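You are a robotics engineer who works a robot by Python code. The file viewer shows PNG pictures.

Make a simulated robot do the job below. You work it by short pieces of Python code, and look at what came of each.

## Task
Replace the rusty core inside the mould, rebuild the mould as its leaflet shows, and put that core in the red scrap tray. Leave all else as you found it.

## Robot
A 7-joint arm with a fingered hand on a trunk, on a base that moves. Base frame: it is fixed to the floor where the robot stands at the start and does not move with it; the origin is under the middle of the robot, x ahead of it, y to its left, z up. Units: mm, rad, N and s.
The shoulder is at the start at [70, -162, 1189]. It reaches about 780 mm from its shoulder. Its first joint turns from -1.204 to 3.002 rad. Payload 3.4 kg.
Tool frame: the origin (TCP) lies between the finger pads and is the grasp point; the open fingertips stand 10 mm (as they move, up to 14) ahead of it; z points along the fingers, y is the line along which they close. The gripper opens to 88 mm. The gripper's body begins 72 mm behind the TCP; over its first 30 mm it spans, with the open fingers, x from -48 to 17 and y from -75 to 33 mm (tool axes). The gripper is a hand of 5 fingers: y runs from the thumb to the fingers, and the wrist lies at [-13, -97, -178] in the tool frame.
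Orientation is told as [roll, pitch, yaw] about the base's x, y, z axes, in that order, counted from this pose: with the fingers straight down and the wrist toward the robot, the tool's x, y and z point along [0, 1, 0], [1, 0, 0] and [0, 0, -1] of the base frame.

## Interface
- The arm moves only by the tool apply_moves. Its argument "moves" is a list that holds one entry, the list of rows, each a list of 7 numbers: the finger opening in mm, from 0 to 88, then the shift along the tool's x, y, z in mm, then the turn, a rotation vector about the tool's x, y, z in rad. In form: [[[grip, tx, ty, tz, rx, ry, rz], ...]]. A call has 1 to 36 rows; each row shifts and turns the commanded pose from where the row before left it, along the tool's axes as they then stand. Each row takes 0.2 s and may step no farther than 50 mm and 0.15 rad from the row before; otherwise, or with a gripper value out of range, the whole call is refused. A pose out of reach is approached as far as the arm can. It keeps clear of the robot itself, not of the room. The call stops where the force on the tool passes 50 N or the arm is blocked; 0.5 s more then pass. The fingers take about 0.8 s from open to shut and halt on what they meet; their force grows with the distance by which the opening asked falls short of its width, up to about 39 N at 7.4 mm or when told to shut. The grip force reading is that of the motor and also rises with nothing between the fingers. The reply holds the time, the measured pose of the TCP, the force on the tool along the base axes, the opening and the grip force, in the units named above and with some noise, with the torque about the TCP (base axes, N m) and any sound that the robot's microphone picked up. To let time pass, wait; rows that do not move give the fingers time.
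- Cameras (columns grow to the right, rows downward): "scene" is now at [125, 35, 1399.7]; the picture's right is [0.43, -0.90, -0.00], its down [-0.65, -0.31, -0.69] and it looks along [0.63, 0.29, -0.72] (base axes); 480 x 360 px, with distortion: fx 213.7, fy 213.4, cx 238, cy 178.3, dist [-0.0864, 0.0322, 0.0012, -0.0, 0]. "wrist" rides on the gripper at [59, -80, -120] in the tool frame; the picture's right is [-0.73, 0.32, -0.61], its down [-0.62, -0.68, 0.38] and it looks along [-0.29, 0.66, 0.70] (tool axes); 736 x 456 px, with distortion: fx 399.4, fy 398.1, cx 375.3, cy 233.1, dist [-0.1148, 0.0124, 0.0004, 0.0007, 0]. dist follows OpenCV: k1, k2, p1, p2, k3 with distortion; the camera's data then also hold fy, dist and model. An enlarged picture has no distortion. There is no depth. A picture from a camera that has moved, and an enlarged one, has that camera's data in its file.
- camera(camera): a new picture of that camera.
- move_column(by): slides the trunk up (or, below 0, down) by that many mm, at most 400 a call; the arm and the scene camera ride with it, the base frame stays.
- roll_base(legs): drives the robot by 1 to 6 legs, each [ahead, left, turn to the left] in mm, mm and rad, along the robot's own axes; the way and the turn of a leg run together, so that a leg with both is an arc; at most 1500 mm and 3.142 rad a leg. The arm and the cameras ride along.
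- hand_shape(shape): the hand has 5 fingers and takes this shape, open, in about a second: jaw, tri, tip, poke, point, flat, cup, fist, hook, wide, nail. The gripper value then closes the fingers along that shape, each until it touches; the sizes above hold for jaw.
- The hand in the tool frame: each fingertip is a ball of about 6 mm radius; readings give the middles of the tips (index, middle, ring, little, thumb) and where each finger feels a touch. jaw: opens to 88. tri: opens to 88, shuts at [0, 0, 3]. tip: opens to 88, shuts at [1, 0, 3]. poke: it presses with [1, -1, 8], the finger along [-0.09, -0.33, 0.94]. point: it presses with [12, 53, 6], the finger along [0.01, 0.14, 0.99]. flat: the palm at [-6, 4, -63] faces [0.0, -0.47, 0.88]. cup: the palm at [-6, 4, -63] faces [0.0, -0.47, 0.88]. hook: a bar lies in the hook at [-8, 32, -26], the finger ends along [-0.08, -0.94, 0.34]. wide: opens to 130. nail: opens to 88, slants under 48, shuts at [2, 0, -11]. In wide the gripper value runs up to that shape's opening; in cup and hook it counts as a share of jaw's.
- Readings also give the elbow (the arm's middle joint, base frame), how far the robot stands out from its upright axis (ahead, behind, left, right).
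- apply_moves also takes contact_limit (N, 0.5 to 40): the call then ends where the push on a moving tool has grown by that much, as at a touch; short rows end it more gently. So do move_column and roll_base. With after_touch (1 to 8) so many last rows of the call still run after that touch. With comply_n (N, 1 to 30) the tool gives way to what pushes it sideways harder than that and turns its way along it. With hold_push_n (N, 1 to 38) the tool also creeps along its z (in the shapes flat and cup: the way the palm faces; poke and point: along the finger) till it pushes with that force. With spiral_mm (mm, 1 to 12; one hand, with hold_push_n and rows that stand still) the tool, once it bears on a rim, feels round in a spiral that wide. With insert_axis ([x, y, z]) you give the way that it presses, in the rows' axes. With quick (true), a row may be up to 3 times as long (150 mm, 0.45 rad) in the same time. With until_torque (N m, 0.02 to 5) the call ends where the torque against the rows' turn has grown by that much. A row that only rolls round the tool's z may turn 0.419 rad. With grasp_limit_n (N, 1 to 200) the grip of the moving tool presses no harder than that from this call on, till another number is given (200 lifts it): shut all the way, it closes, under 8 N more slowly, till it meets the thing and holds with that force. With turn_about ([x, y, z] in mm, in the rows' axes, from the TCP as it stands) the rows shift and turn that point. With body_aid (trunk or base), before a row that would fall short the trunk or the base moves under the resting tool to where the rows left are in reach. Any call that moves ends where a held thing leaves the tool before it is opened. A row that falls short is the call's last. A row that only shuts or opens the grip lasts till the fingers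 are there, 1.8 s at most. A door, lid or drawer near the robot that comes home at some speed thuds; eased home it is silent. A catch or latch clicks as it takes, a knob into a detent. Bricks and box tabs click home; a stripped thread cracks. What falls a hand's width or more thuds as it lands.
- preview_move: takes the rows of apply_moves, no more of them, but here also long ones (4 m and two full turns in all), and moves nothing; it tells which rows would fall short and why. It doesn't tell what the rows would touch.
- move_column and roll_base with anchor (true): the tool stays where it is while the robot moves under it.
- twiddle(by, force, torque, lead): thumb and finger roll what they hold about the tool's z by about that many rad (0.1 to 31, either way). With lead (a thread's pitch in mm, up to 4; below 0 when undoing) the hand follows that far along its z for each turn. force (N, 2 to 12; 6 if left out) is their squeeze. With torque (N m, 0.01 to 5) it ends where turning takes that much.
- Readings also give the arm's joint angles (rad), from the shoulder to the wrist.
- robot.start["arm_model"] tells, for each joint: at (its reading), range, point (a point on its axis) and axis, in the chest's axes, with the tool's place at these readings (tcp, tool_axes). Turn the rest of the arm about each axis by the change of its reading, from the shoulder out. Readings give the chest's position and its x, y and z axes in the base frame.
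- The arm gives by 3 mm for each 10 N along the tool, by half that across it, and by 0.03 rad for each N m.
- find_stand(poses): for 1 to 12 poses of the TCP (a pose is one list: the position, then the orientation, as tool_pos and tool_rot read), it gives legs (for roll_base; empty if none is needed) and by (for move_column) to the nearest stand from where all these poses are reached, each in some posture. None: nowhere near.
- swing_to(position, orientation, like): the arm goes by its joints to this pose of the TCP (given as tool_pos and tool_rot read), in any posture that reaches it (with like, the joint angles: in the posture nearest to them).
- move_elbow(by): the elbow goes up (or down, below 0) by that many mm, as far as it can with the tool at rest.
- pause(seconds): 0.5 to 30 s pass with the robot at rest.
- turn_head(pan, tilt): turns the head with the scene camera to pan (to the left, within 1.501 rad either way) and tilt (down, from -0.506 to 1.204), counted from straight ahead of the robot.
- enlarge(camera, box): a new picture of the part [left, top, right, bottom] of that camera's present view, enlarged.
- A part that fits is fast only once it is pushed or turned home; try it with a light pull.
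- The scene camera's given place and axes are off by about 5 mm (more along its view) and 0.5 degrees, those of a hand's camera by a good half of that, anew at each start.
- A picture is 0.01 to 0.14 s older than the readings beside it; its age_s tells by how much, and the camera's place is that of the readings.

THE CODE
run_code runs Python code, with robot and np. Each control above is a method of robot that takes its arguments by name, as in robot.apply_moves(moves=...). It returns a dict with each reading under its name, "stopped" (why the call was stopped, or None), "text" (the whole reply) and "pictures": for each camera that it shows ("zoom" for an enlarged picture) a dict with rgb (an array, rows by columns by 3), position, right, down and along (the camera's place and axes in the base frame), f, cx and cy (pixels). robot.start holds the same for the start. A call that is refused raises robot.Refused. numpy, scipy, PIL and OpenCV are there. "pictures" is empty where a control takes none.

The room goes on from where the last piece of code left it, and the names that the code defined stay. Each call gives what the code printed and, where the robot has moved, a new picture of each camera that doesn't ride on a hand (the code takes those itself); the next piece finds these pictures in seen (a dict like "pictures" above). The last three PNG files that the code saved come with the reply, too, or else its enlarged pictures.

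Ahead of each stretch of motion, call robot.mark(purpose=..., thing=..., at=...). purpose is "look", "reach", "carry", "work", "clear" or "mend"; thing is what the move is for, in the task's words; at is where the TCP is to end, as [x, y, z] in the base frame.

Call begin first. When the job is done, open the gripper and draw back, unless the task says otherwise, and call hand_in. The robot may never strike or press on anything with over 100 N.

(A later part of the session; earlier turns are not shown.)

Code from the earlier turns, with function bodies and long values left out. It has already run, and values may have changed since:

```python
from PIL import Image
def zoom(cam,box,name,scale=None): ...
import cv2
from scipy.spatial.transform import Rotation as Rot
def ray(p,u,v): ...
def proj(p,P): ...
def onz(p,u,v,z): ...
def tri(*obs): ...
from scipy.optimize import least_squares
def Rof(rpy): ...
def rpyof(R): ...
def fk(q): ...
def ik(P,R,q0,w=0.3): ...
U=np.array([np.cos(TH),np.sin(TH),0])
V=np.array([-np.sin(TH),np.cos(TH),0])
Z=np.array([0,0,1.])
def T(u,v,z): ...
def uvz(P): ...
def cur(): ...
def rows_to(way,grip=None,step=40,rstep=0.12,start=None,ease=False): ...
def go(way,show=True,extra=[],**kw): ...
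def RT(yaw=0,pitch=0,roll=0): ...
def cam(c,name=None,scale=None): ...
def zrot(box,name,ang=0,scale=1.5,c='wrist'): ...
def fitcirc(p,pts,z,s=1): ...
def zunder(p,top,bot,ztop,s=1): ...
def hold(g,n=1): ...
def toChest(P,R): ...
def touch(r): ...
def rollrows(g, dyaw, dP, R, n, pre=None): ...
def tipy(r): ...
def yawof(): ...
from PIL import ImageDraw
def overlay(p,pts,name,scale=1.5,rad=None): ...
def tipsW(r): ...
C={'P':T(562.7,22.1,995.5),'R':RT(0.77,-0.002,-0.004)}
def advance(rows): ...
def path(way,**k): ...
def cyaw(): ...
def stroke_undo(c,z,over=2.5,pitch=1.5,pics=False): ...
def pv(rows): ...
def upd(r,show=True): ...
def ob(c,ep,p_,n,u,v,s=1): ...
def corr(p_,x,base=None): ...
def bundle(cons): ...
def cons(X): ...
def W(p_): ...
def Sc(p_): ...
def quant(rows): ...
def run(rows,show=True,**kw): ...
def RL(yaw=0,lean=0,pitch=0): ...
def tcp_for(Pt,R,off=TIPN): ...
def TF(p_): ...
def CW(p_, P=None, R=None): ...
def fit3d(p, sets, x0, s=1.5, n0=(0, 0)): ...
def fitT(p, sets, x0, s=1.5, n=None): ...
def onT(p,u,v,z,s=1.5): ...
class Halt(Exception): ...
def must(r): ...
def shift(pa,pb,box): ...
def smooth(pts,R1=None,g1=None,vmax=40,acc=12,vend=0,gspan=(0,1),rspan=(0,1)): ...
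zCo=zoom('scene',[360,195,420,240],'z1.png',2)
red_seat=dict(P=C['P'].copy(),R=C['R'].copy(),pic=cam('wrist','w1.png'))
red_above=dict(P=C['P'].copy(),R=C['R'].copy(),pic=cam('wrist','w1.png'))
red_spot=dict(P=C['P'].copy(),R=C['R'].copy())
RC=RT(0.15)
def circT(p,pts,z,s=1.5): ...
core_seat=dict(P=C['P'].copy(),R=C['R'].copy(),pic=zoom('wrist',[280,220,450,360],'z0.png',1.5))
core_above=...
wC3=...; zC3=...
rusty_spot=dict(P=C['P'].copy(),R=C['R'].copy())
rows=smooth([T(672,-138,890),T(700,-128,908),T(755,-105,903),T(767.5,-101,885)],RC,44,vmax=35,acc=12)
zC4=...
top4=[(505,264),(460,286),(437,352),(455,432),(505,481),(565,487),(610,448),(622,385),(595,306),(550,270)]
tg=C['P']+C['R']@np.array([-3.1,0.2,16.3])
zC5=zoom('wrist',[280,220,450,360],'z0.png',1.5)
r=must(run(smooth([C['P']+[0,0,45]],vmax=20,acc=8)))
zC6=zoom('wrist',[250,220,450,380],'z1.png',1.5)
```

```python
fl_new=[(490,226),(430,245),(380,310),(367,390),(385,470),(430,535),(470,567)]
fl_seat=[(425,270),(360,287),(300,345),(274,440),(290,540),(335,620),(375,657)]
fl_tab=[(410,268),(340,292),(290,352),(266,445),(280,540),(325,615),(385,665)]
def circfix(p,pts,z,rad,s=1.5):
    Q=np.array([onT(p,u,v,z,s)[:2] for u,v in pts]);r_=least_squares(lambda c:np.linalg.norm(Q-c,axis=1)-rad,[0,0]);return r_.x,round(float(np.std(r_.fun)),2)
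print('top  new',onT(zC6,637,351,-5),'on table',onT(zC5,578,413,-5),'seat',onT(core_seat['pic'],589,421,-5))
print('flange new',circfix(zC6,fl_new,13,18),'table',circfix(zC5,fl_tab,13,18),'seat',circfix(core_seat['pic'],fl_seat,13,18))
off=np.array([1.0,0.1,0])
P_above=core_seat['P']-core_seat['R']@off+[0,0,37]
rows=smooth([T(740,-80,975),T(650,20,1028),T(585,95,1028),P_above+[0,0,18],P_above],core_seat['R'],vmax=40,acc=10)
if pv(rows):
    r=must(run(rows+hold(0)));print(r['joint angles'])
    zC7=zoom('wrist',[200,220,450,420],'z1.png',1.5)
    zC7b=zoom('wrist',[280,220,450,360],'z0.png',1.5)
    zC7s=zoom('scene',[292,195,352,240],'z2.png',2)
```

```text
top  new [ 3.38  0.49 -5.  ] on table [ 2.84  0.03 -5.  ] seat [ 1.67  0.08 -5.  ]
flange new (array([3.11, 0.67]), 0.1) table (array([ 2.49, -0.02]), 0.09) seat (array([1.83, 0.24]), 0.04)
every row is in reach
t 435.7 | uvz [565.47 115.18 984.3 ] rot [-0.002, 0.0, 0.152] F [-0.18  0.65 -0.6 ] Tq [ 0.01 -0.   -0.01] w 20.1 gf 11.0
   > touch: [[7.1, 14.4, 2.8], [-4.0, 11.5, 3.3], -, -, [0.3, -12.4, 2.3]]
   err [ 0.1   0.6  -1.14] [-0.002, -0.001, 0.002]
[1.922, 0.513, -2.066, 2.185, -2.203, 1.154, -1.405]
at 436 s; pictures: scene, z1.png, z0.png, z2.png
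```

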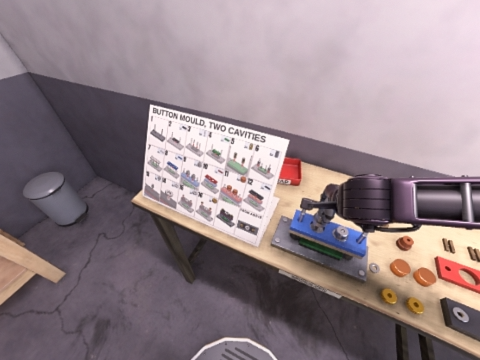

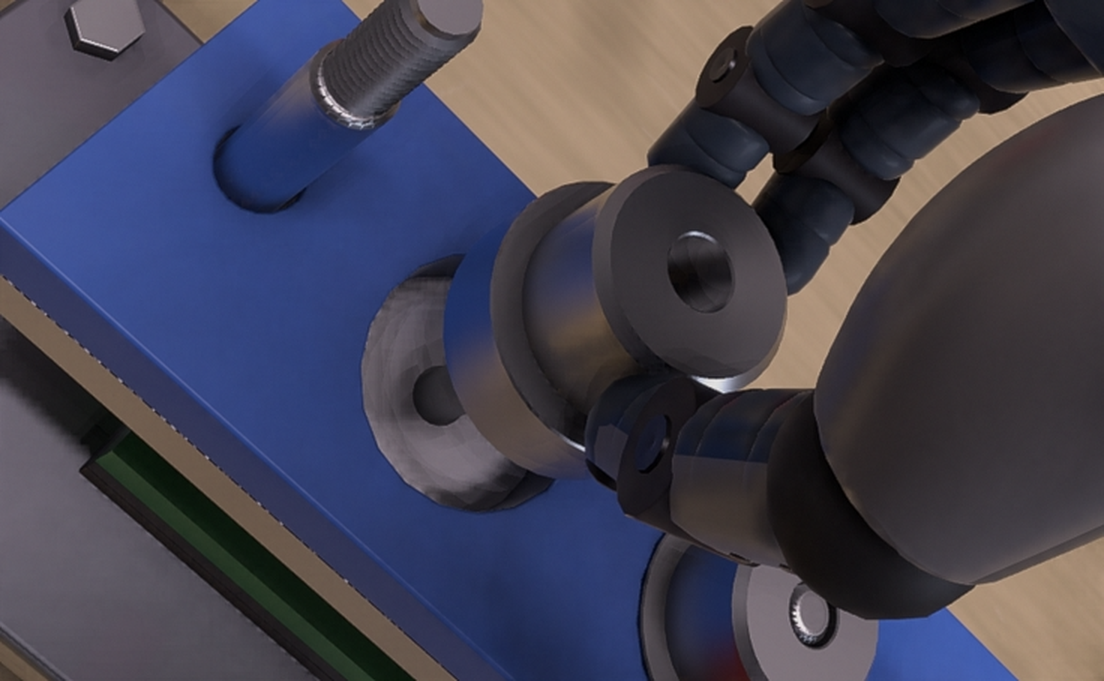

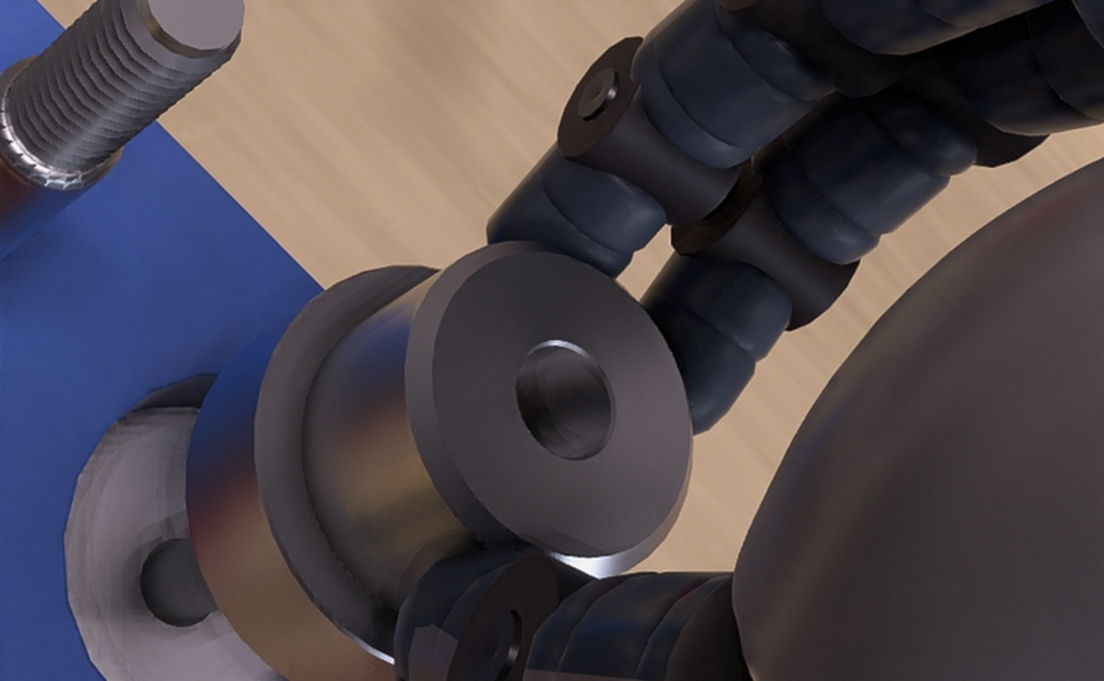

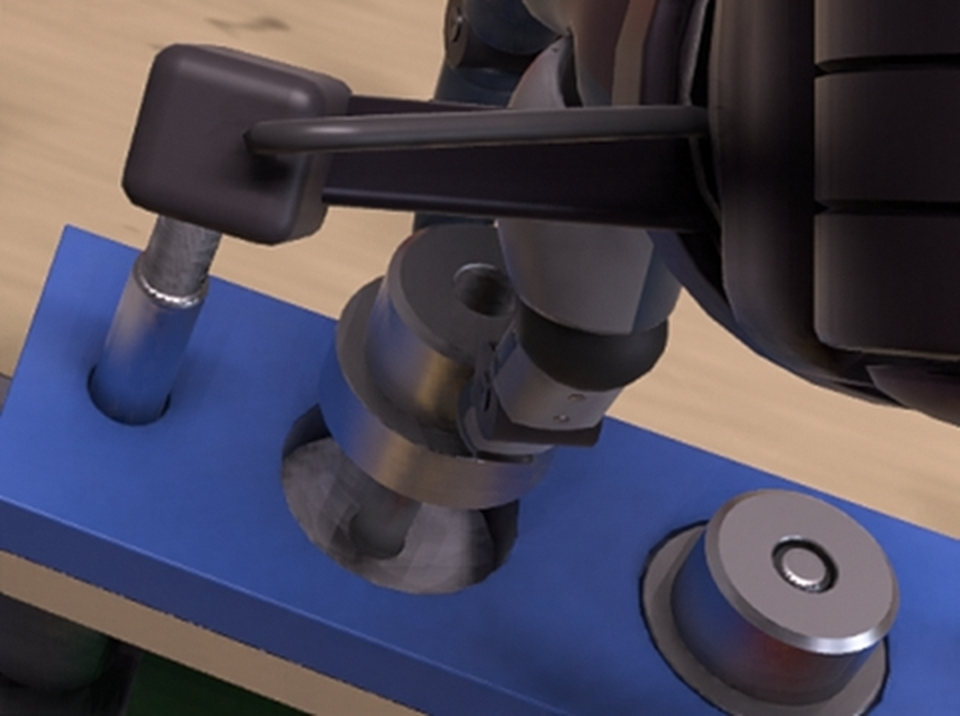

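```python
sh=shift(core_above['pic2'],zC7b,(40,420,170,640));print(sh)
sh2=shift(core_above['pic'],zC7,(200,100,340,240));print(sh2)
dz=C['P'][2]-core_above['P'][2]
a=onT(core_above['pic2'],100,530,50);b=onT(zC7b,100+sh[0],530+sh[1],50+dz);print(b-a)
a=onT(core_above['pic'],270,170,50);b=onT(zC7,270+sh2[0],170+sh2[1],50+dz);print(b-a)
fl7=[(410,266),(340,285),(280,345),(255,440),(275,535),(320,605),(385,657)]
print('core top',onT(zC7b,565,400,-5),'flange',circfix(zC7b,fl7,13,18))
hole=[(455,258),(400,283),(368,330),(361,385),(380,450),(430,500),(485,511),(535,497)]
print('hole',[ (z,circT(zC7,hole,z)) for z in (48,49,50,51)])
```

```text
(-16.125, -4.875, 0.95)
(-11.625, -3.75, 0.99)
[ 1.83 -0.91 -0.97]
[ 1.66 -1.05 -0.97]
core top [ 4.33  0.24 -5.  ] flange (array([3.26, 0.14]), 0.31)
hole [(48, (array([ 3.7, -1.4]), np.float64(36.18))), (49, (array([ 3.36, -0.94]), np.float64(36.39))), (50, (array([ 3.01, -0.48]), np.float64(36.6))), (51, (array([ 2.67, -0.02]), np.float64(36.82)))]
at 436 s; pictures: none, as the robot has not moved
```

```python
P1=C['P']+C['R']@np.array([-0.2,-0.9,2.0])
r=run(path([(P1,None,0,2),(P1-[0,0,10],None,0,2),(P1-[0,0,39],None,0,3)]),contact_limit=4)
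print(uvz(C['P']),uvz(core_seat['P']))
zC8=zoom('wrist',[280,220,450,360],'z0.png',1.5)
```

```text
t 439.8 | uvz [565.45 113.45 949.3 ] rot [-0.002, 0.0, 0.152] F [ 0.29  0.45 -0.4 ] Tq [-0.04 -0.02  0.03] w 19.9 gf 10.2
   > touch: [[5.5, 14.2, 3.0], [-3.7, 11.1, 2.7], -, -, [1.5, -13.4, 2.4]]
   > stopped in row 17: the force on the tool changed by as much as was asked; the commanded pose now lies on the row's line, as far along as the tool got
   C [564.51 114.26 949.3 ]
[564.51 114.26 949.3 ] [565.32 115.6  948.41]
at 440 s; pictures: scene, z0.png
```

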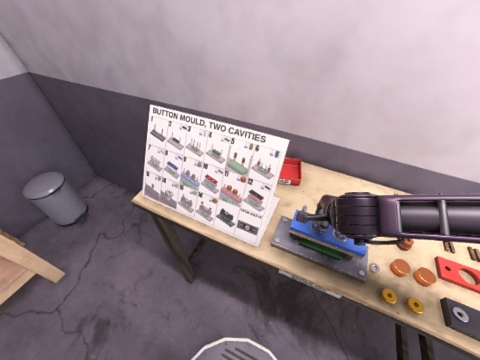

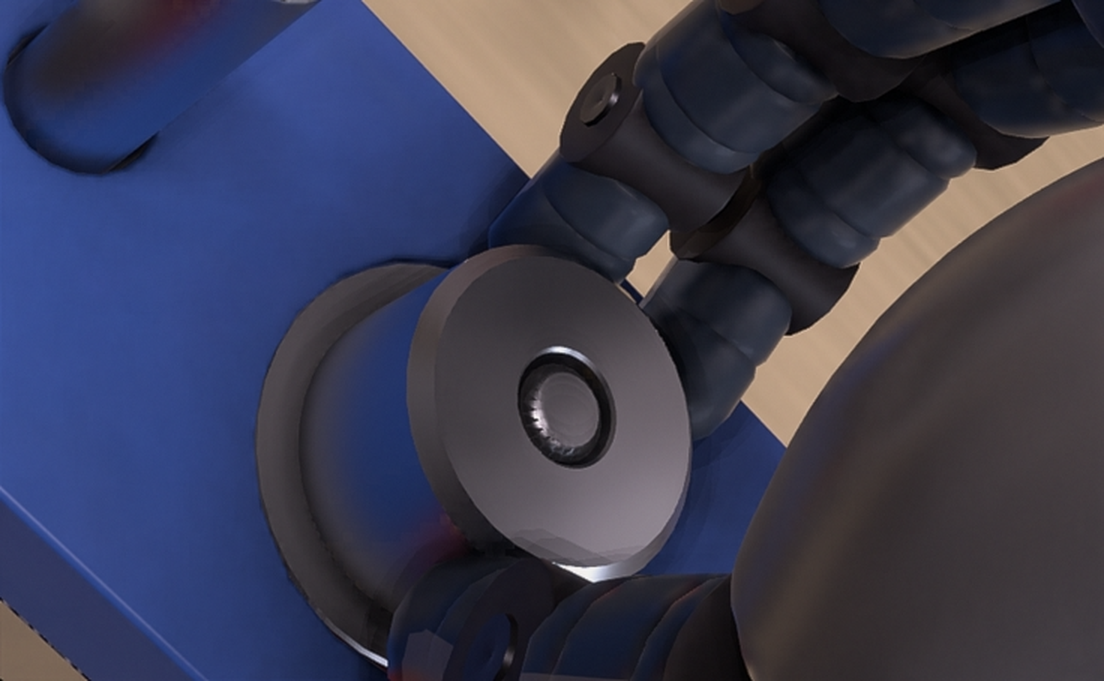

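```python
robot.mark(purpose='work',thing='new core',at=(C['P']-[0,0,2]).tolist())
r=must(run(path([(C['P']-[0,0,2.0],None,0,1)])+hold(0,2)))
robot.mark(purpose='clear',thing='new core',at=(C['P']+[0,0,40]).tolist())
r=must(run([[42,0,0,-0.5,0,0,0]]))
zC9=zoom('wrist',[280,220,450,360],'z0.png',1.5)
Pg=red_spot['P']-[0,0,1.3]
robot.mark(purpose='reach',thing='red plate of the mould',at=Pg.tolist())
rows=smooth([C['P']+[0,0,35],T(568,100,1012),T(582,-20,1022),T(620,-220,975),Pg+[0,0,50],Pg+[0,0,16]],red_spot['R'],76,vmax=45,acc=12,gspan=(0.1,0.6),rspan=(0.15,0.6))
if pv(rows):
    r=must(run(rows+hold(76)));print(r['joint angles'],r['fingertips'])
    zR5=cam('wrist','w1.png')
    zC9s=zoom('scene',[292,200,372,260],'z2.png',2)
```

```text
t 440.6 | uvz [565.2 113.2 948.9] rot [0.0, -0.002, 0.152] F [0.51 1.63 2.1 ] Tq [ 0.   -0.04 -0.02] w 20.0 gf 11.2
   > mean force: [0.05, 1.11, 2.8]
   > touch: [[5.3, 14.1, 3.7], [-3.9, 10.9, 3.8], -, -, [1.5, -12.9, 1.5]]
   err [ 0.69 -1.06  1.6 ] [0.0, -0.002, 0.002]
t 442.5 | uvz [564.43 113.95 947.5 ] rot [-0.002, 0.0, 0.152] F [-0.57 -0.3   0.4 ] Tq [0.01 0.01 0.  ] w 42.3 gf 0.2
   err [-0.08 -0.31 -0.3 ] [-0.002, -0.001, 0.002]
every row is in reach
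t 446.3 | uvz [ 637.17 -305.18  868.5 ] rot [0.0, -0.003, -0.001] F [ 1.44 -0.48  0.9 ] Tq [-0.02 -0.01 -0.01] w 77.3 gf 0.0
   err [-0.85 -2.19 -0.79] [0.0, -0.003, -0.001]
[1.599, 1.213, -2.14, 1.318, -1.52, 0.403, -2.986] [[7.6, 44.1, 3.8], [-8.0, 44.2, 4.5], [-20.8, -5.8, -45.9], [-29.9, -6.9, -52.0], [-0.7, -44.2, 3.0]]
at 446 s; pictures: scene, z0.png, w1.png, z2.png
```

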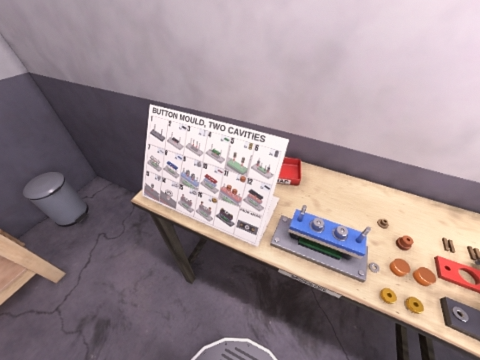

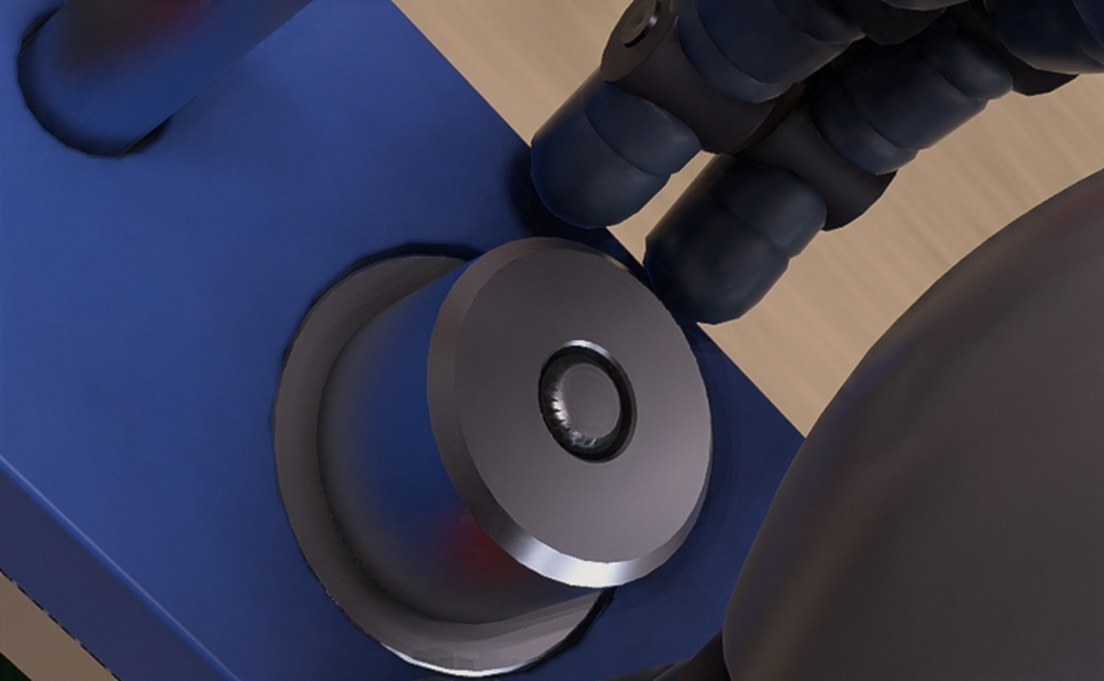

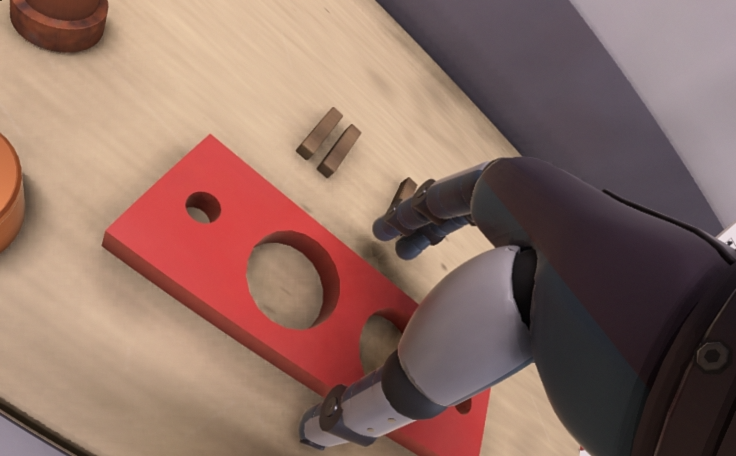

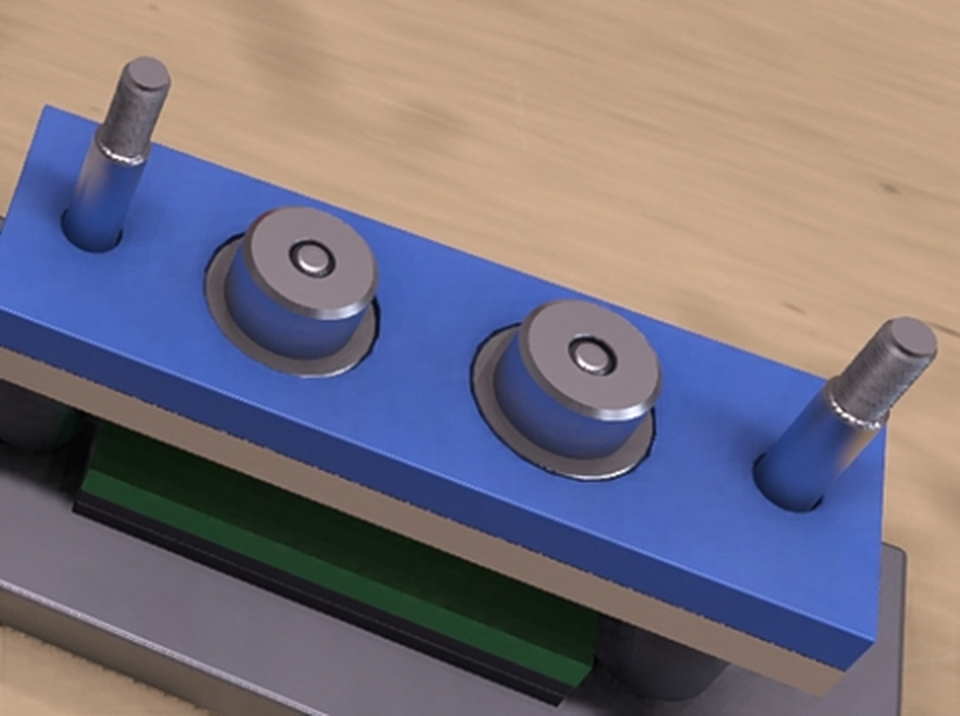

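```python
for n,(a,b) in dict(hole=((217.5,193.5),(203.5,207)),BL=((224,117),(210,134)),FL=((112,218),(105,232))).items():
    print(n,onT(red_spot['pic'],*a,0.6,1),onT(zR5,*b,15.0,1))
print('seat',onT(red_seat['pic'],224,116,0.6,1),onT(red_seat['pic'],112,213,0.6,1))
```

```text
hole [70.91  1.12  0.6 ] [72.36  2.09 15.  ]
BL [88.83 30.07  0.6 ] [90.47 30.89 15.  ]
FL [ 88.48 -28.65   0.6 ] [ 89.93 -27.85  15.  ]
seat [89.11 30.47  0.6 ] [ 89.53 -27.43   0.6 ]
at 446 s; pictures: none, as the robot has not moved
```

```python
tg=C['P']+C['R']@np.array([1.5,0.9,15.4])
r=must(run(path([(tg,None,72,5.2)])+hold(0,3),grasp_limit_n=16));print(r['fingertips'])
zR6=cam('wrist','w0.png')
assert 46<r['width']<56
robot.mark(purpose='carry',thing='red plate of the mould',at=red_seat['P'].tolist())
Pa=red_above['P']-[0,0,1]
rows=smooth([C['P']+[0,0,30],T(632,-280,945),T(600,-150,1010),T(575,-10,1022),Pa+T(0,-15,4),Pa],red_above['R'],vmax=36,acc=7)
if pv(rows):
    r=must(run(rows+hold(0,2)));print(r['joint angles'])
    zR7=cam('wrist','w1.png')
    zR7s=zoom('scene',[280,175,400,265],'z1.png',2)
```

```text
t 449.0 | uvz [ 637.92 -303.39  852.4 ] rot [-0.002, -0.002, -0.001] F [-0.27 -0.36 -0.1 ] Tq [-0.03  0.04  0.02] w 57.3 gf 16.0
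   > mean force: [0.46, -0.04, 0.13]
   > touch: [[6.8, 29.5, 4.5], [-7.3, 30.0, 3.7], -, -, [0.3, -28.2, 3.2]]
   err [-1.   -1.9  -1.49] [-0.002, -0.003, -0.001]
[[7.2, 34.8, 4.0], [-7.5, 34.1, 3.3], [-21.0, -5.4, -54.0], [-30.2, -5.8, -58.9], [0.0, -32.5, 3.2]]
Traceback (most recent call last):
  File "code83", line 5, in <module>
    assert 46<r['width']<56
           ^^^^^^^^^^^^^^^^
AssertionError
at 449 s; pictures: scene, w0.png
```

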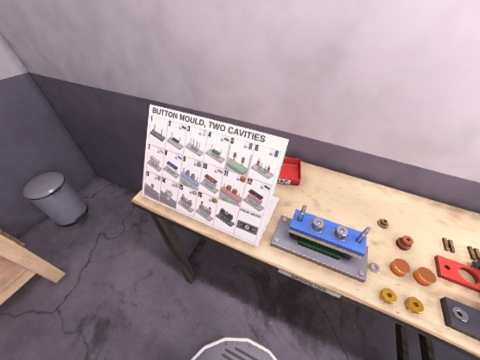

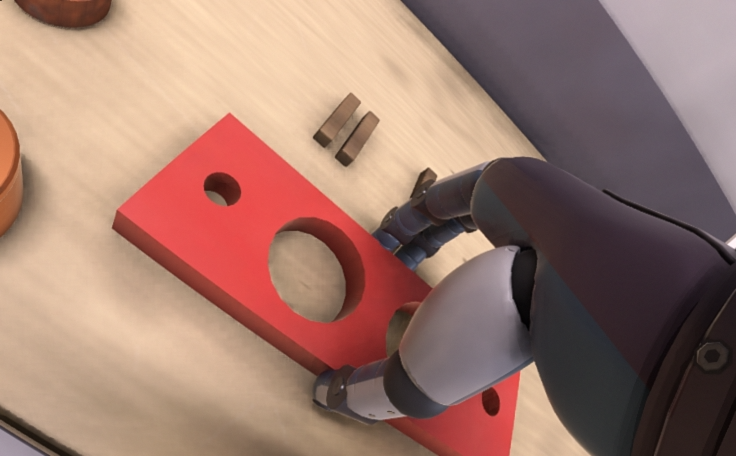

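```python
robot.mark(purpose='carry',thing='red plate of the mould',at=red_seat['P'].tolist())
C['P']=C['P']+T(-0.8,-1.4,-1.0)
Pa=red_above['P']-[0,0,2]
rows=hold(0)+smooth([C['P']+[0,0,30],T(632,-280,945),T(600,-150,1010),T(575,-10,1022),Pa+T(0,-15,4),Pa],red_above['R'],vmax=36,acc=6)
if pv(rows):
    r=must(run(rows+hold(0,2)));print(r['joint angles'])
    zR7=cam('wrist','w1.png')
    zR7s=zoom('scene',[280,175,400,265],'z1.png',2)
```

```text
every row is in reach
t 454.0 | uvz [ 564.65   92.03 1012.5 ] rot [0.0, -0.003, -0.001] F [ 0.79 -0.15 -3.6 ] Tq [0.   0.01 0.01] w 52.4 gf 16.2
   > mean force: [-0.2, 0.2, -2.89]
   > touch: [[6.9, 30.0, 4.5], [-6.4, 30.1, 2.2], -, -, [-0.4, -28.0, 3.3]]
   err [-0.05  2.06  0.31] [0.0, -0.003, -0.001]
[2.028, 0.541, -2.077, 2.217, -2.094, 1.222, -1.319]
at 454 s; pictures: scene, w1.png, z1.png
```

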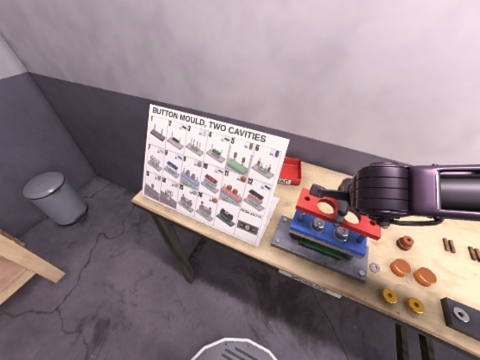

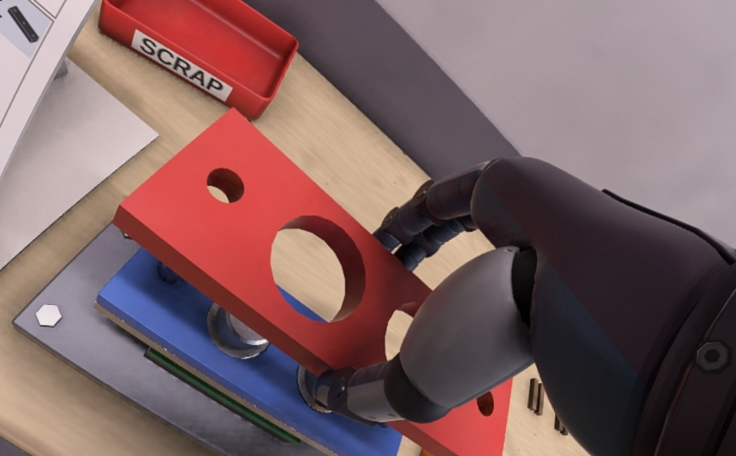

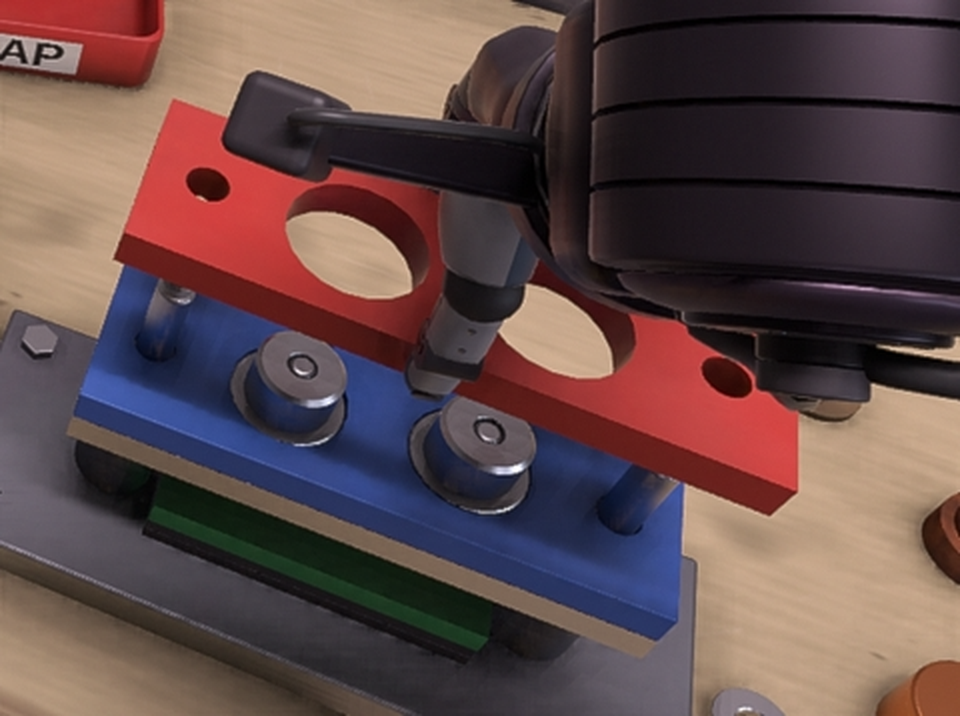

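```python
from scipy.ndimage import map_coordinates,gaussian_filter
def plate_edges(th,holes,L=90,Wd=29):
    # plate frame: x forward (u), y left (v), z up, origin at middle of the top face ; returns points and tangents
    E=[]
    def line(a,b,n):
        a=np.array(a,float);b=np.array(b,float);t=(b-a)/np.linalg.norm(b-a)
        for s in np.linspace(0.04,0.96,n): E.append((a+s*(b-a),t))
    line((Wd,L,0),(Wd,-L,0),50);line((-Wd,L,0),(-Wd,-L,0),50);line((Wd,L,0),(-Wd,L,0),24);line((Wd,-L,0),(-Wd,-L,0),24)
    line((-Wd,L,-th),(-Wd,-L,-th),50)
    for (y,rad,z) in holes:
        for a in np.linspace(0,2*np.pi,28,endpoint=False): E.append((np.array([rad*np.cos(a),y+rad*np.sin(a),z]),np.array([-np.sin(a),np.cos(a),0])))
    return np.array([e[0] for e in E]),np.array([e[1] for e in E])
def pose_pts(x,Q,B): return x[:3]+Q@(B@Rot.from_rotvec(x[3:6]).as_matrix()).T
def edgefit(views,x0,model,B,search=3.0,it=4,draw=None,thr=4):
    Q,Tn=model;x=np.array(x0,float)
    for k in range(it):
        data=[]
        for q,mask in views:
            img=gaussian_filter(q['rgb'].astype(float),(0.7,0.7,0));H,Wi=img.shape[:2]
            a=proj(q,pose_pts(x,Q,B));b=proj(q,pose_pts(x,Q+0.5*Tn,B));t=b-a;t/=np.linalg.norm(t,axis=1)[:,None];n=np.c_[-t[:,1],t[:,0]]
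            ss=np.arange(-search,search+.01,0.1);keep=[];tgt=[]
            for i in range(len(Q)):
                if not(6<a[i,0]<Wi-6 and 6<a[i,1]<H-6) or (mask is not None and mask(*a[i])): continue
                g=0
                for dt in(-1,0,1):
                    pp=a[i]+dt*t[i]+ss[:,None]*n[i]
                    f=lambda d:np.stack([map_coordinates(img[...,c],[(pp+d*n[i])[:,1],(pp+d*n[i])[:,0]],order=1) for c in range(3)],1)
                    g=g+np.linalg.norm(f(0.6)-f(-0.6),axis=1)/3
                j=np.argmax(g)
                if g[j]>thr and 0<j<len(ss)-1: keep.append(i);tgt.append(a[i]+ss[j]*n[i])
            data.append((q,np.array(keep),np.array(tgt),n[keep]))
        def f(x): return np.concatenate([((proj(q,pose_pts(x,Q[kp],B))-tg)*nn).sum(1) for q,kp,tg,nn in data])
        s=least_squares(f,x,loss='cauchy',f_scale=0.5,x_scale=[1,1,1,.01,.01,.01]);x=s.x
    if draw:
        q,kp,tg,nn=data[0];sc=2 if q['rgb'].shape[1]<600 else 1.6;im=Image.fromarray(q['rgb']).resize((int(q['rgb'].shape[1]*sc),int(q['rgb'].shape[0]*sc)),Image.LANCZOS);d=ImageDraw.Draw(im)
        for u,v in proj(q,pose_pts(x,Q[kp],B))*sc+(sc-1)/2: d.ellipse([u-1,v-1,u+1,v+1],fill=(0,255,0))
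        im.save(draw)
    return x,round(float(np.median(np.abs(s.fun))),2),len(s.fun)
def pnp(q,pairs,x0,B):
    Q=np.array([p_[0] for p_ in pairs],float);px=np.array([p_[1] for p_ in pairs],float)
    s=least_squares(lambda x:(proj(q,pose_pts(x,Q,B))-px).ravel(),x0,x_scale=[1,1,1,.01,.01,.01]);return s.x,round(float(np.sqrt(np.mean(s.fun**2))),2)
BT=np.array([[0,1,0],[1,0,0],[0,0,-1.]])  # plate axes in the tool frame
BW=np.c_[U,V,Z]
from matplotlib.path import Path as MP
```

```text
Traceback (most recent call last):
  File "code85", line 45, in <module>
    from matplotlib.path import Path as MP
ModuleNotFoundError: No module named 'matplotlib'
at 454 s; pictures: none, as the robot has not moved
```

```python
handpoly=np.array([(362,240),(420,175),(480,150),(736,240),(736,456),(560,456),(535,372),(440,435),(300,420),(305,365),(385,345),(425,290)],np.float32)
handmask=lambda u,v: cv2.pointPolygonTest(handpoly,(float(u),float(v)),False)>=0
redM=plate_edges(12,[(72,6.5,0),(-72,6.5,0),(28,20.5,0),(-28,20.5,0)])
def rep(x,B,th): return [np.round(pose_pts(x,np.array([[0,y,-th]]),B)[0],2) for y in (72,-72)],np.round(x[3:],4).tolist()
x,e=pnp(TF(zR7),[((29,90,0),(234,107)),((-29,90,0),(119,204)),((-29,90,-12),(113,222)),((0,72,0),(225,186)),((0,-72,0),(486,404)),((29,-90,0),(512,380))],np.zeros(6),BT);print(x,e)
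xn,e,n=edgefit([(TF(zR7),handmask)],x,redM,BT,draw='z0.png');print('now',xn[:3],e,n,rep(xn,BT,12))
xs,e,n=edgefit([(TF(red_seat['pic']),handmask)],np.array([0,1,0.5,0,0,0]),redM,BT,draw='z1.png',it=6);print('seat',xs[:3],e,n,rep(xs,BT,12))
xa,e,n=edgefit([(TF(red_above['pic']),handmask)],np.array([0,0,1,-0.02,0,0]),redM,BT,search=5,it=6);print('above',xa[:3],e,n,rep(xa,BT,12))
```

```text
[-2.2  -0.7  -2.42  0.05  0.02 -0.02] 2.68
now [-1.44  1.52 -2.09] 0.11 185 ([array([71.01,  1.9 ,  6.78]), array([-72.86,   1.04,  13.01])], [0.0432, 0.0038, -0.0059])
seat [-1.22  0.57 -0.81] 0.2 165 ([array([70.83,  0.31, 10.86]), array([-73.16,   0.79,  11.53])], [0.0047, 0.0017, 0.0033])
above [-1.57  1.04 -0.15] 0.11 184 ([array([70.11, -0.01, 13.59]), array([-73.83,   2.09,  10.1 ])], [-0.0242, 0.0006, 0.0146])
at 454 s; pictures: z0.png, z1.png
```

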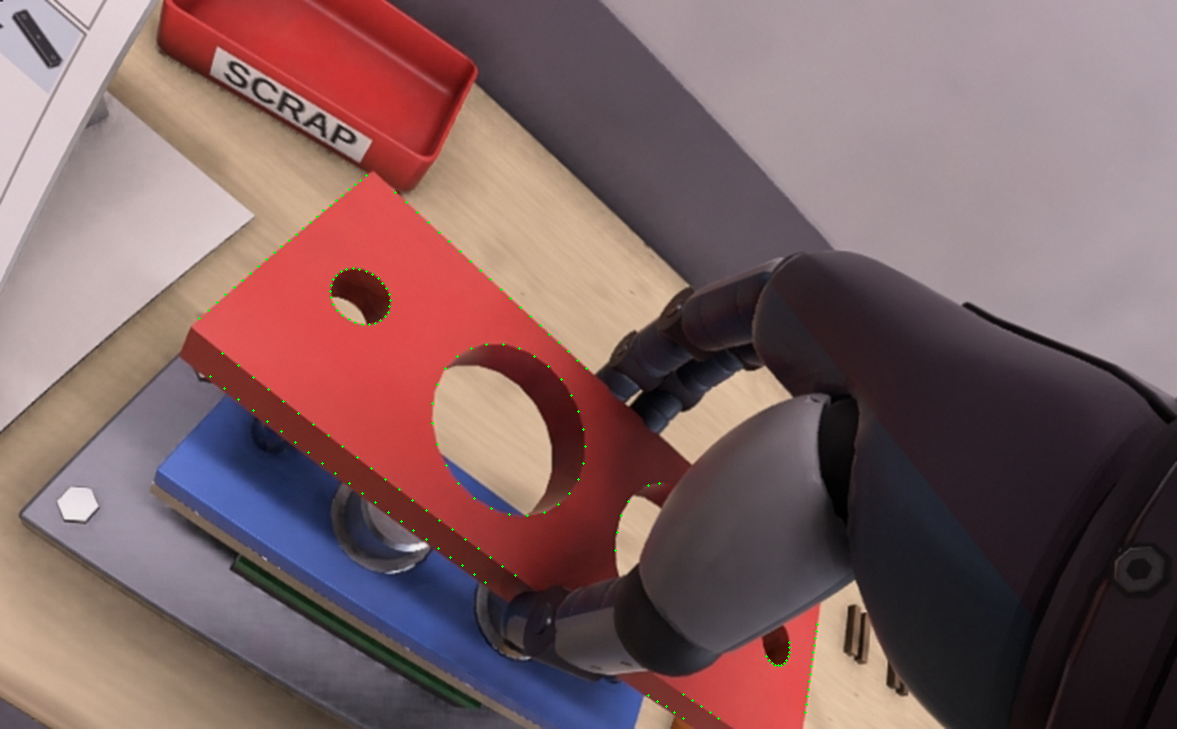

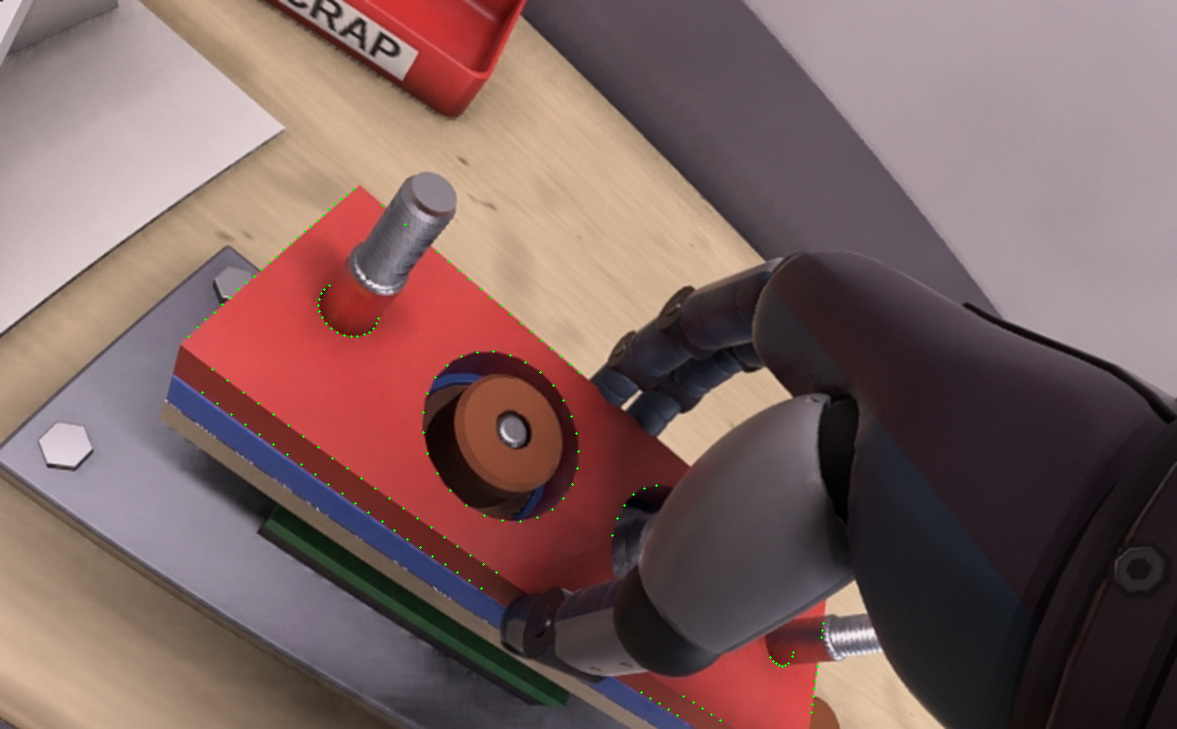

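```python
def track(pa,pb,pts,hw=14,m=14):
    k=4;A=cv2.resize(pa['rgb'].astype(np.float32),None,fx=k,fy=k,interpolation=cv2.INTER_CUBIC);B_=cv2.resize(pb['rgb'].astype(np.float32),None,fx=k,fy=k,interpolation=cv2.INTER_CUBIC);out=[]
    for u,v in pts:
        x0,y0=max(0,u-hw),max(0,v-hw);t=A[y0*k:(v+hw)*k,x0*k:(u+hw)*k];X0,Y0=max(0,x0-m),max(0,y0-m)
        res=cv2.matchTemplate(B_[Y0*k:(v+hw+m)*k,X0*k:(u+hw+m)*k],t,cv2.TM_CCOEFF_NORMED);_,mx,_,loc=cv2.minMaxLoc(res)
        out.append((u+loc[0]/k+X0-x0,v+loc[1]/k+Y0-y0,round(mx,2)))
    return out
def handshift(pa,Pa,pb,feats,dzprior):
    # pose of the hand in picture b relative to picture a (tool axes of a); feats: (u,v,world z)
    m=track(pa,pb,[(u,v) for u,v,z in feats]);X=np.array([onT(pa,u,v,Pa[2]-z,1) for u,v,z in feats]);px=np.array([q[:2] for q in m]);print(m)
    def f(x): return np.r_[(proj(TF(pb),(X-x[:3])@Rot.from_rotvec(x[3:]).as_matrix())-px).ravel()/0.3,(x[2]-dzprior)/1.0,x[3:]/0.003]
    s=least_squares(f,np.zeros(6),x_scale=[1,1,1,.01,.01,.01]);print('hand shift',s.x[:3],s.x[3:]*1000,s.fun[:-4].std());return s.x
hs=handshift(red_above['pic'],red_above['P'],zR7,[(44,311,862),(92,295,933),(155,132,843),(12,317,857),(143,350,880),(255,112,845),(190,63,857),(290,438,880),(535,395,850)],2.0)
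# scene camera check of the tilt
xw,e=pnp(Sc(zR7s),[((29,90,0),(174/2,99/2)),((-29,90,0),(123/2,233/2)),((-29,90,-14),(115/2,259/2)),((0,72,0),(208/2,184/2)),((0,-72,0),(727/2,377/2)),((-29,-90,0),(797/2,491/2)),((-29,-90,-14),(773/2,514/2))],np.r_[T(565,90,1015),0,0,0],BW);print(uvz(xw[:3]),np.round(xw[3:],4).tolist(),e)
print([uvz(P) for P in pose_pts(xw,np.array([[0,72,-14],[0,-72,-14.]]),BW)])
print('pins',uvz(onz(Sc(zR7s),299/2,366/2,955)),uvz(onz(Sc(zR7s),488/2,431/2,955)))
```

```text
[(48.75, 315.25, 0.99), (98.0, 299.75, 0.98), (157.5, 135.75, 0.99), (17.0, 321.25, 0.99), (147.5, 353.25, 0.99), (257.25, 114.5, 0.9), (192.0, 66.75, 0.99), (293.75, 440.0, 0.98), (536.0, 396.25, 0.98)]
hand shift [ 3.06 -0.23 -0.69] [-1.76  1.52  1.03] 0.7526966852747047
[ 568.64   90.91 1013.61] [0.0242, -0.0065, -0.0206] 0.54
[array([ 570.21,  163.21, 1001.36]), array([567.26,  19.28, 997.87])]
pins [563.23 118.74 955.  ] [564.48  61.98 955.  ]
at 454 s; pictures: none, as the robot has not moved
```

```python
Rn=Rot.from_rotvec(0.010*Z).as_matrix()@Rot.from_rotvec(-0.0385*U).as_matrix()@C['R']
P1=C['P']+T(-1.0,-2.5,-4)
r=must(run(path([(P1,Rn,0,2.5)])))
r=run(path([(P1-[0,0,12],None,0,2),(P1-[0,0,54],None,0,4),(P1-[0,0,66],None,0,2)]),contact_limit=5)
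zR8=cam('wrist','w1.png')
zR8s=zoom('scene',[280,185,400,275],'z1.png',2)
```

```text
t 454.7 | uvz [ 564.44   88.2  1008.5 ] rot [-0.04, -0.005, 0.01] F [-0.53 -0.1  -2.6 ] Tq [-0.04 -0.01 -0.01] w 52.4 gf 15.9
   > touch: [[7.2, 30.4, 4.5], [-6.3, 29.8, 3.3], -, -, [0.1, -27.7, 3.9]]
   err [0.73 0.77 0.29] [-0.0, -0.006, 0.0]
t 458.0 | uvz [564.65  88.26 979.5 ] rot [-0.04, -0.005, 0.01] F [ 0.2   1.08 -1.3 ] Tq [-0.03  0.03  0.03] w 51.8 gf 16.0
   > touch: [[6.3, 29.9, 3.7], [-7.0, 30.7, 3.4], -, -, [-0.2, -28.1, 3.3]]
   > stopped in row 14: the force on the tool changed by as much as was asked; the commanded pose now lies on the row's line, as far along as the tool got
   C [563.69  87.46 979.46]
at 458 s; pictures: scene, w1.png, z1.png
```

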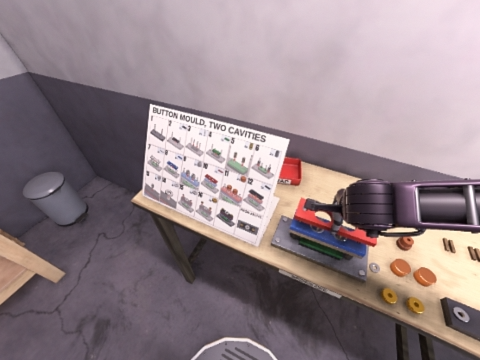

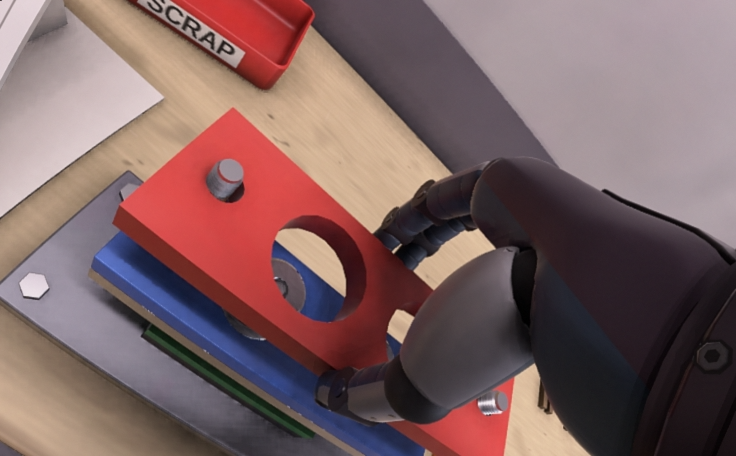

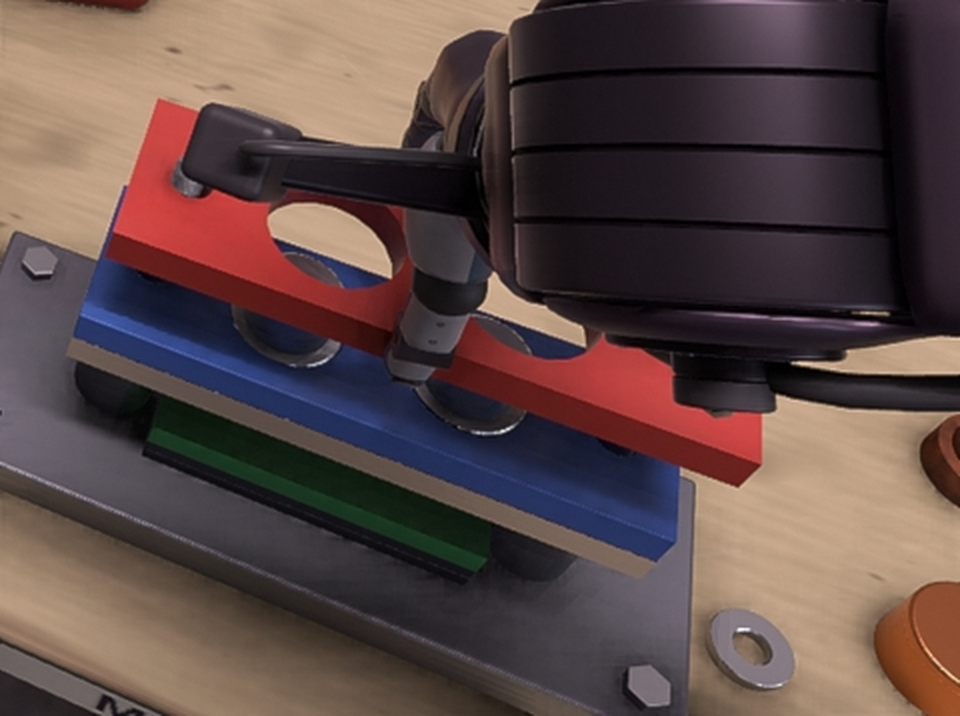

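```python
zH1=zoom('wrist',[185,145,270,215],'z0.png',1.5)
zH2=zoom('wrist',[455,375,530,430],'z1.png',1.5)
xn2,e,n=edgefit([(TF(zR8),handmask)],xn,redM,BT);print('now',xn2[:3],e,n,rep(xn2,BT,14))
```

```text
now [-1.52  1.56 -2.53] 0.19 177 ([array([70.98,  1.86,  8.62]), array([-72.91,   1.24,  14.29])], [0.0393, 0.0013, -0.0043])
at 458 s; pictures: z0.png, z1.png
```

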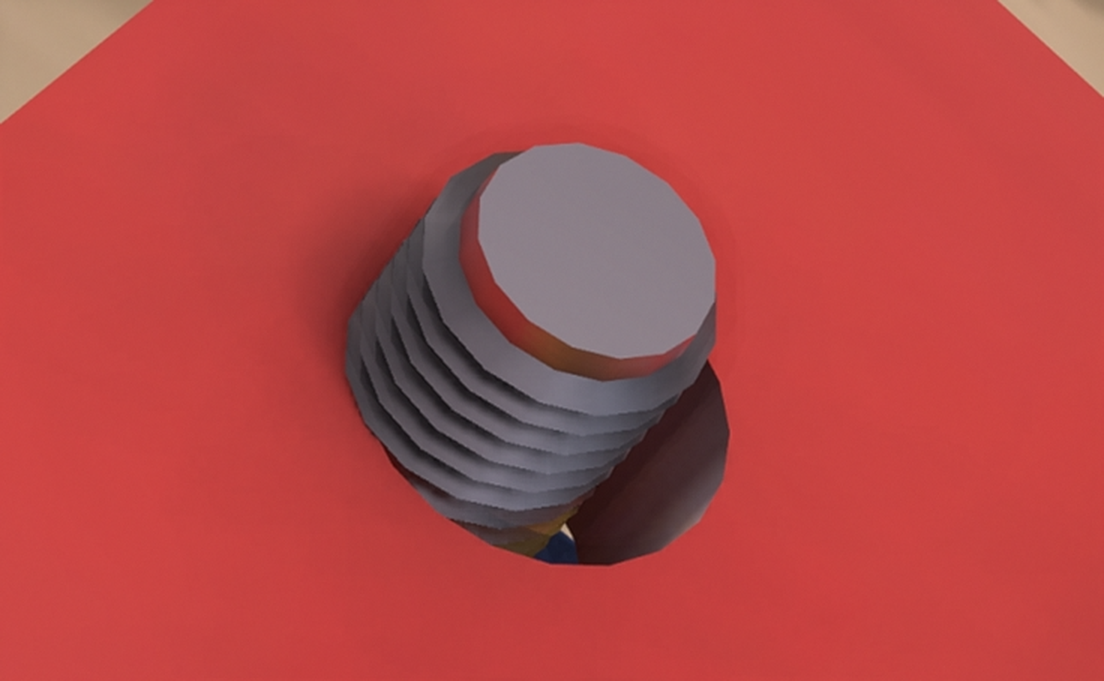

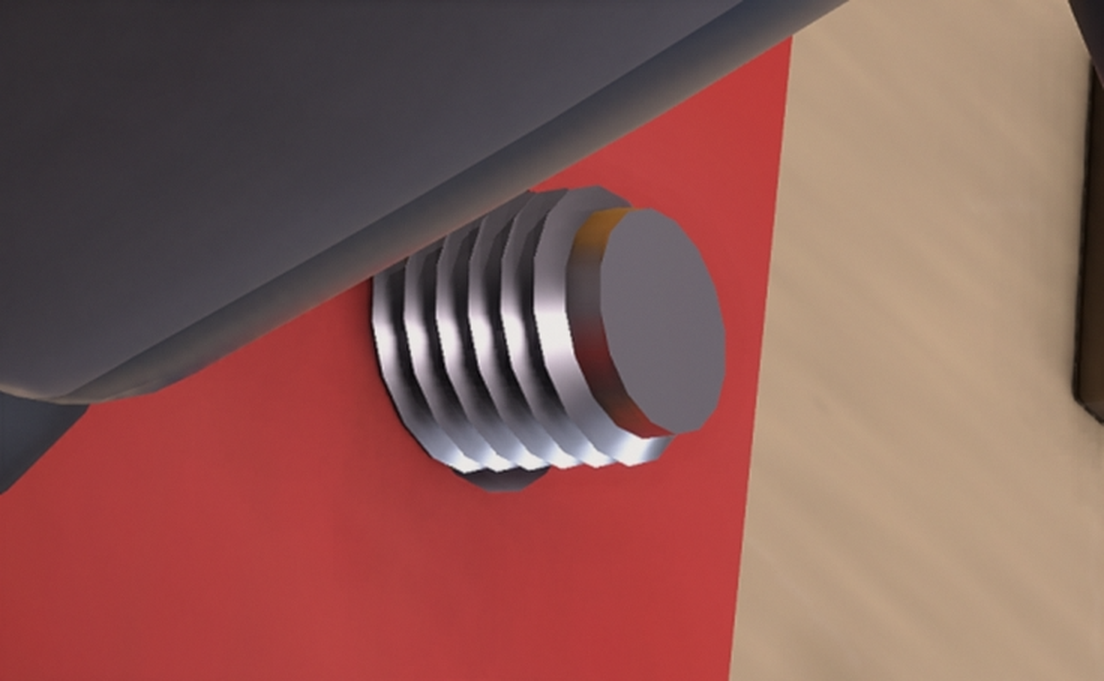

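```python
def inplate(p_,x,B,u,v,h,s=1.5):
    Rp=B@Rot.from_rotvec(x[3:6]).as_matrix();o,d=ray(TF(p_),(u-(s-1)/2)/s,(v-(s-1)/2)/s);o=Rp.T@(o-x[:3]);d=Rp.T@d
    return (o+d*(h-o[2])/d[2])
rim=np.array([inplate(zH1,xn2,BT,u,v,0)[:2] for u,v in [(730,435),(720,385),(700,520),(660,551),(610,566),(550,562),(490,545),(400,472)]])
c=least_squares(lambda c:np.linalg.norm(rim-c[:2],axis=1)-c[2],[0,72,6.5]).x;print('hole L',c)
for h in (8,9,10,11): print(h,inplate(zH1,xn2,BT,597,250,h),inplate(zH2,xn2,BT,663,320,h))
thr=np.array([inplate(zH1,xn2,BT,u,v,0)[:2] for u,v in [(347,340),(352,385),(375,432),(410,478),(455,515),(505,529)]])
print(least_squares(lambda c:np.linalg.norm(thr-c[:2],axis=1)-5,[0,73]).x)
print([inplate(zH2,xn2,BT,u,v,0) for u,v in [(500,492),(372,300),(385,380),(420,440),(460,468)]])
```

```text
hole L [ 0.07 71.79  6.55]
8 [ 0.29 73.67  8.  ] [ -0.24 -73.37   8.  ]
9 [-0.47 73.62  9.  ] [ -0.99 -72.06   9.  ]
10 [-1.22 73.56 10.  ] [ -1.74 -70.75  10.  ]
11 [-1.98 73.51 11.  ] [ -2.49 -69.44  11.  ]
[-1.3  72.97]
[array([ -5.84, -75.16,   0.  ]), array([ -2.7 , -66.17,   0.  ]), array([ -5.19, -67.61,   0.  ]), array([ -6.31, -70.11,  -0.  ]), array([ -6.15, -72.64,   0.  ])]
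at 458 s; pictures: none, as the robot has not moved
```

```python
P1=C['P']+T(-1.0,1.4,0.3)
r=must(run(path([(P1,None,0,2)]),False))
r=run(path([(P1-[0,0,6],None,0,1.5),(P1-[0,0,28],None,0,4),(P1-[0,0,38],None,0,2)]),contact_limit=6)
zR9=cam('wrist','w1.png')
zR9s=zoom('scene',[280,185,400,275],'z1.png',2)
```

```text
t 462.3 | uvz [564.31  90.77 945.4 ] rot [-0.04, -0.003, 0.011] F [-0.04  0.31 -0.6 ] Tq [ 0.01 -0.    0.01] w 51.8 gf 16.2
   > touch: [[6.6, 29.9, 3.5], [-6.8, 29.8, 2.2], -, -, [-0.6, -27.2, 1.9]]
   > stopped in row 16: the force on the tool changed by as much as was asked; the commanded pose now lies on the row's line, as far along as the tool got
   C [562.67  88.86 945.38]
at 462 s; pictures: scene, w1.png, z1.png
```

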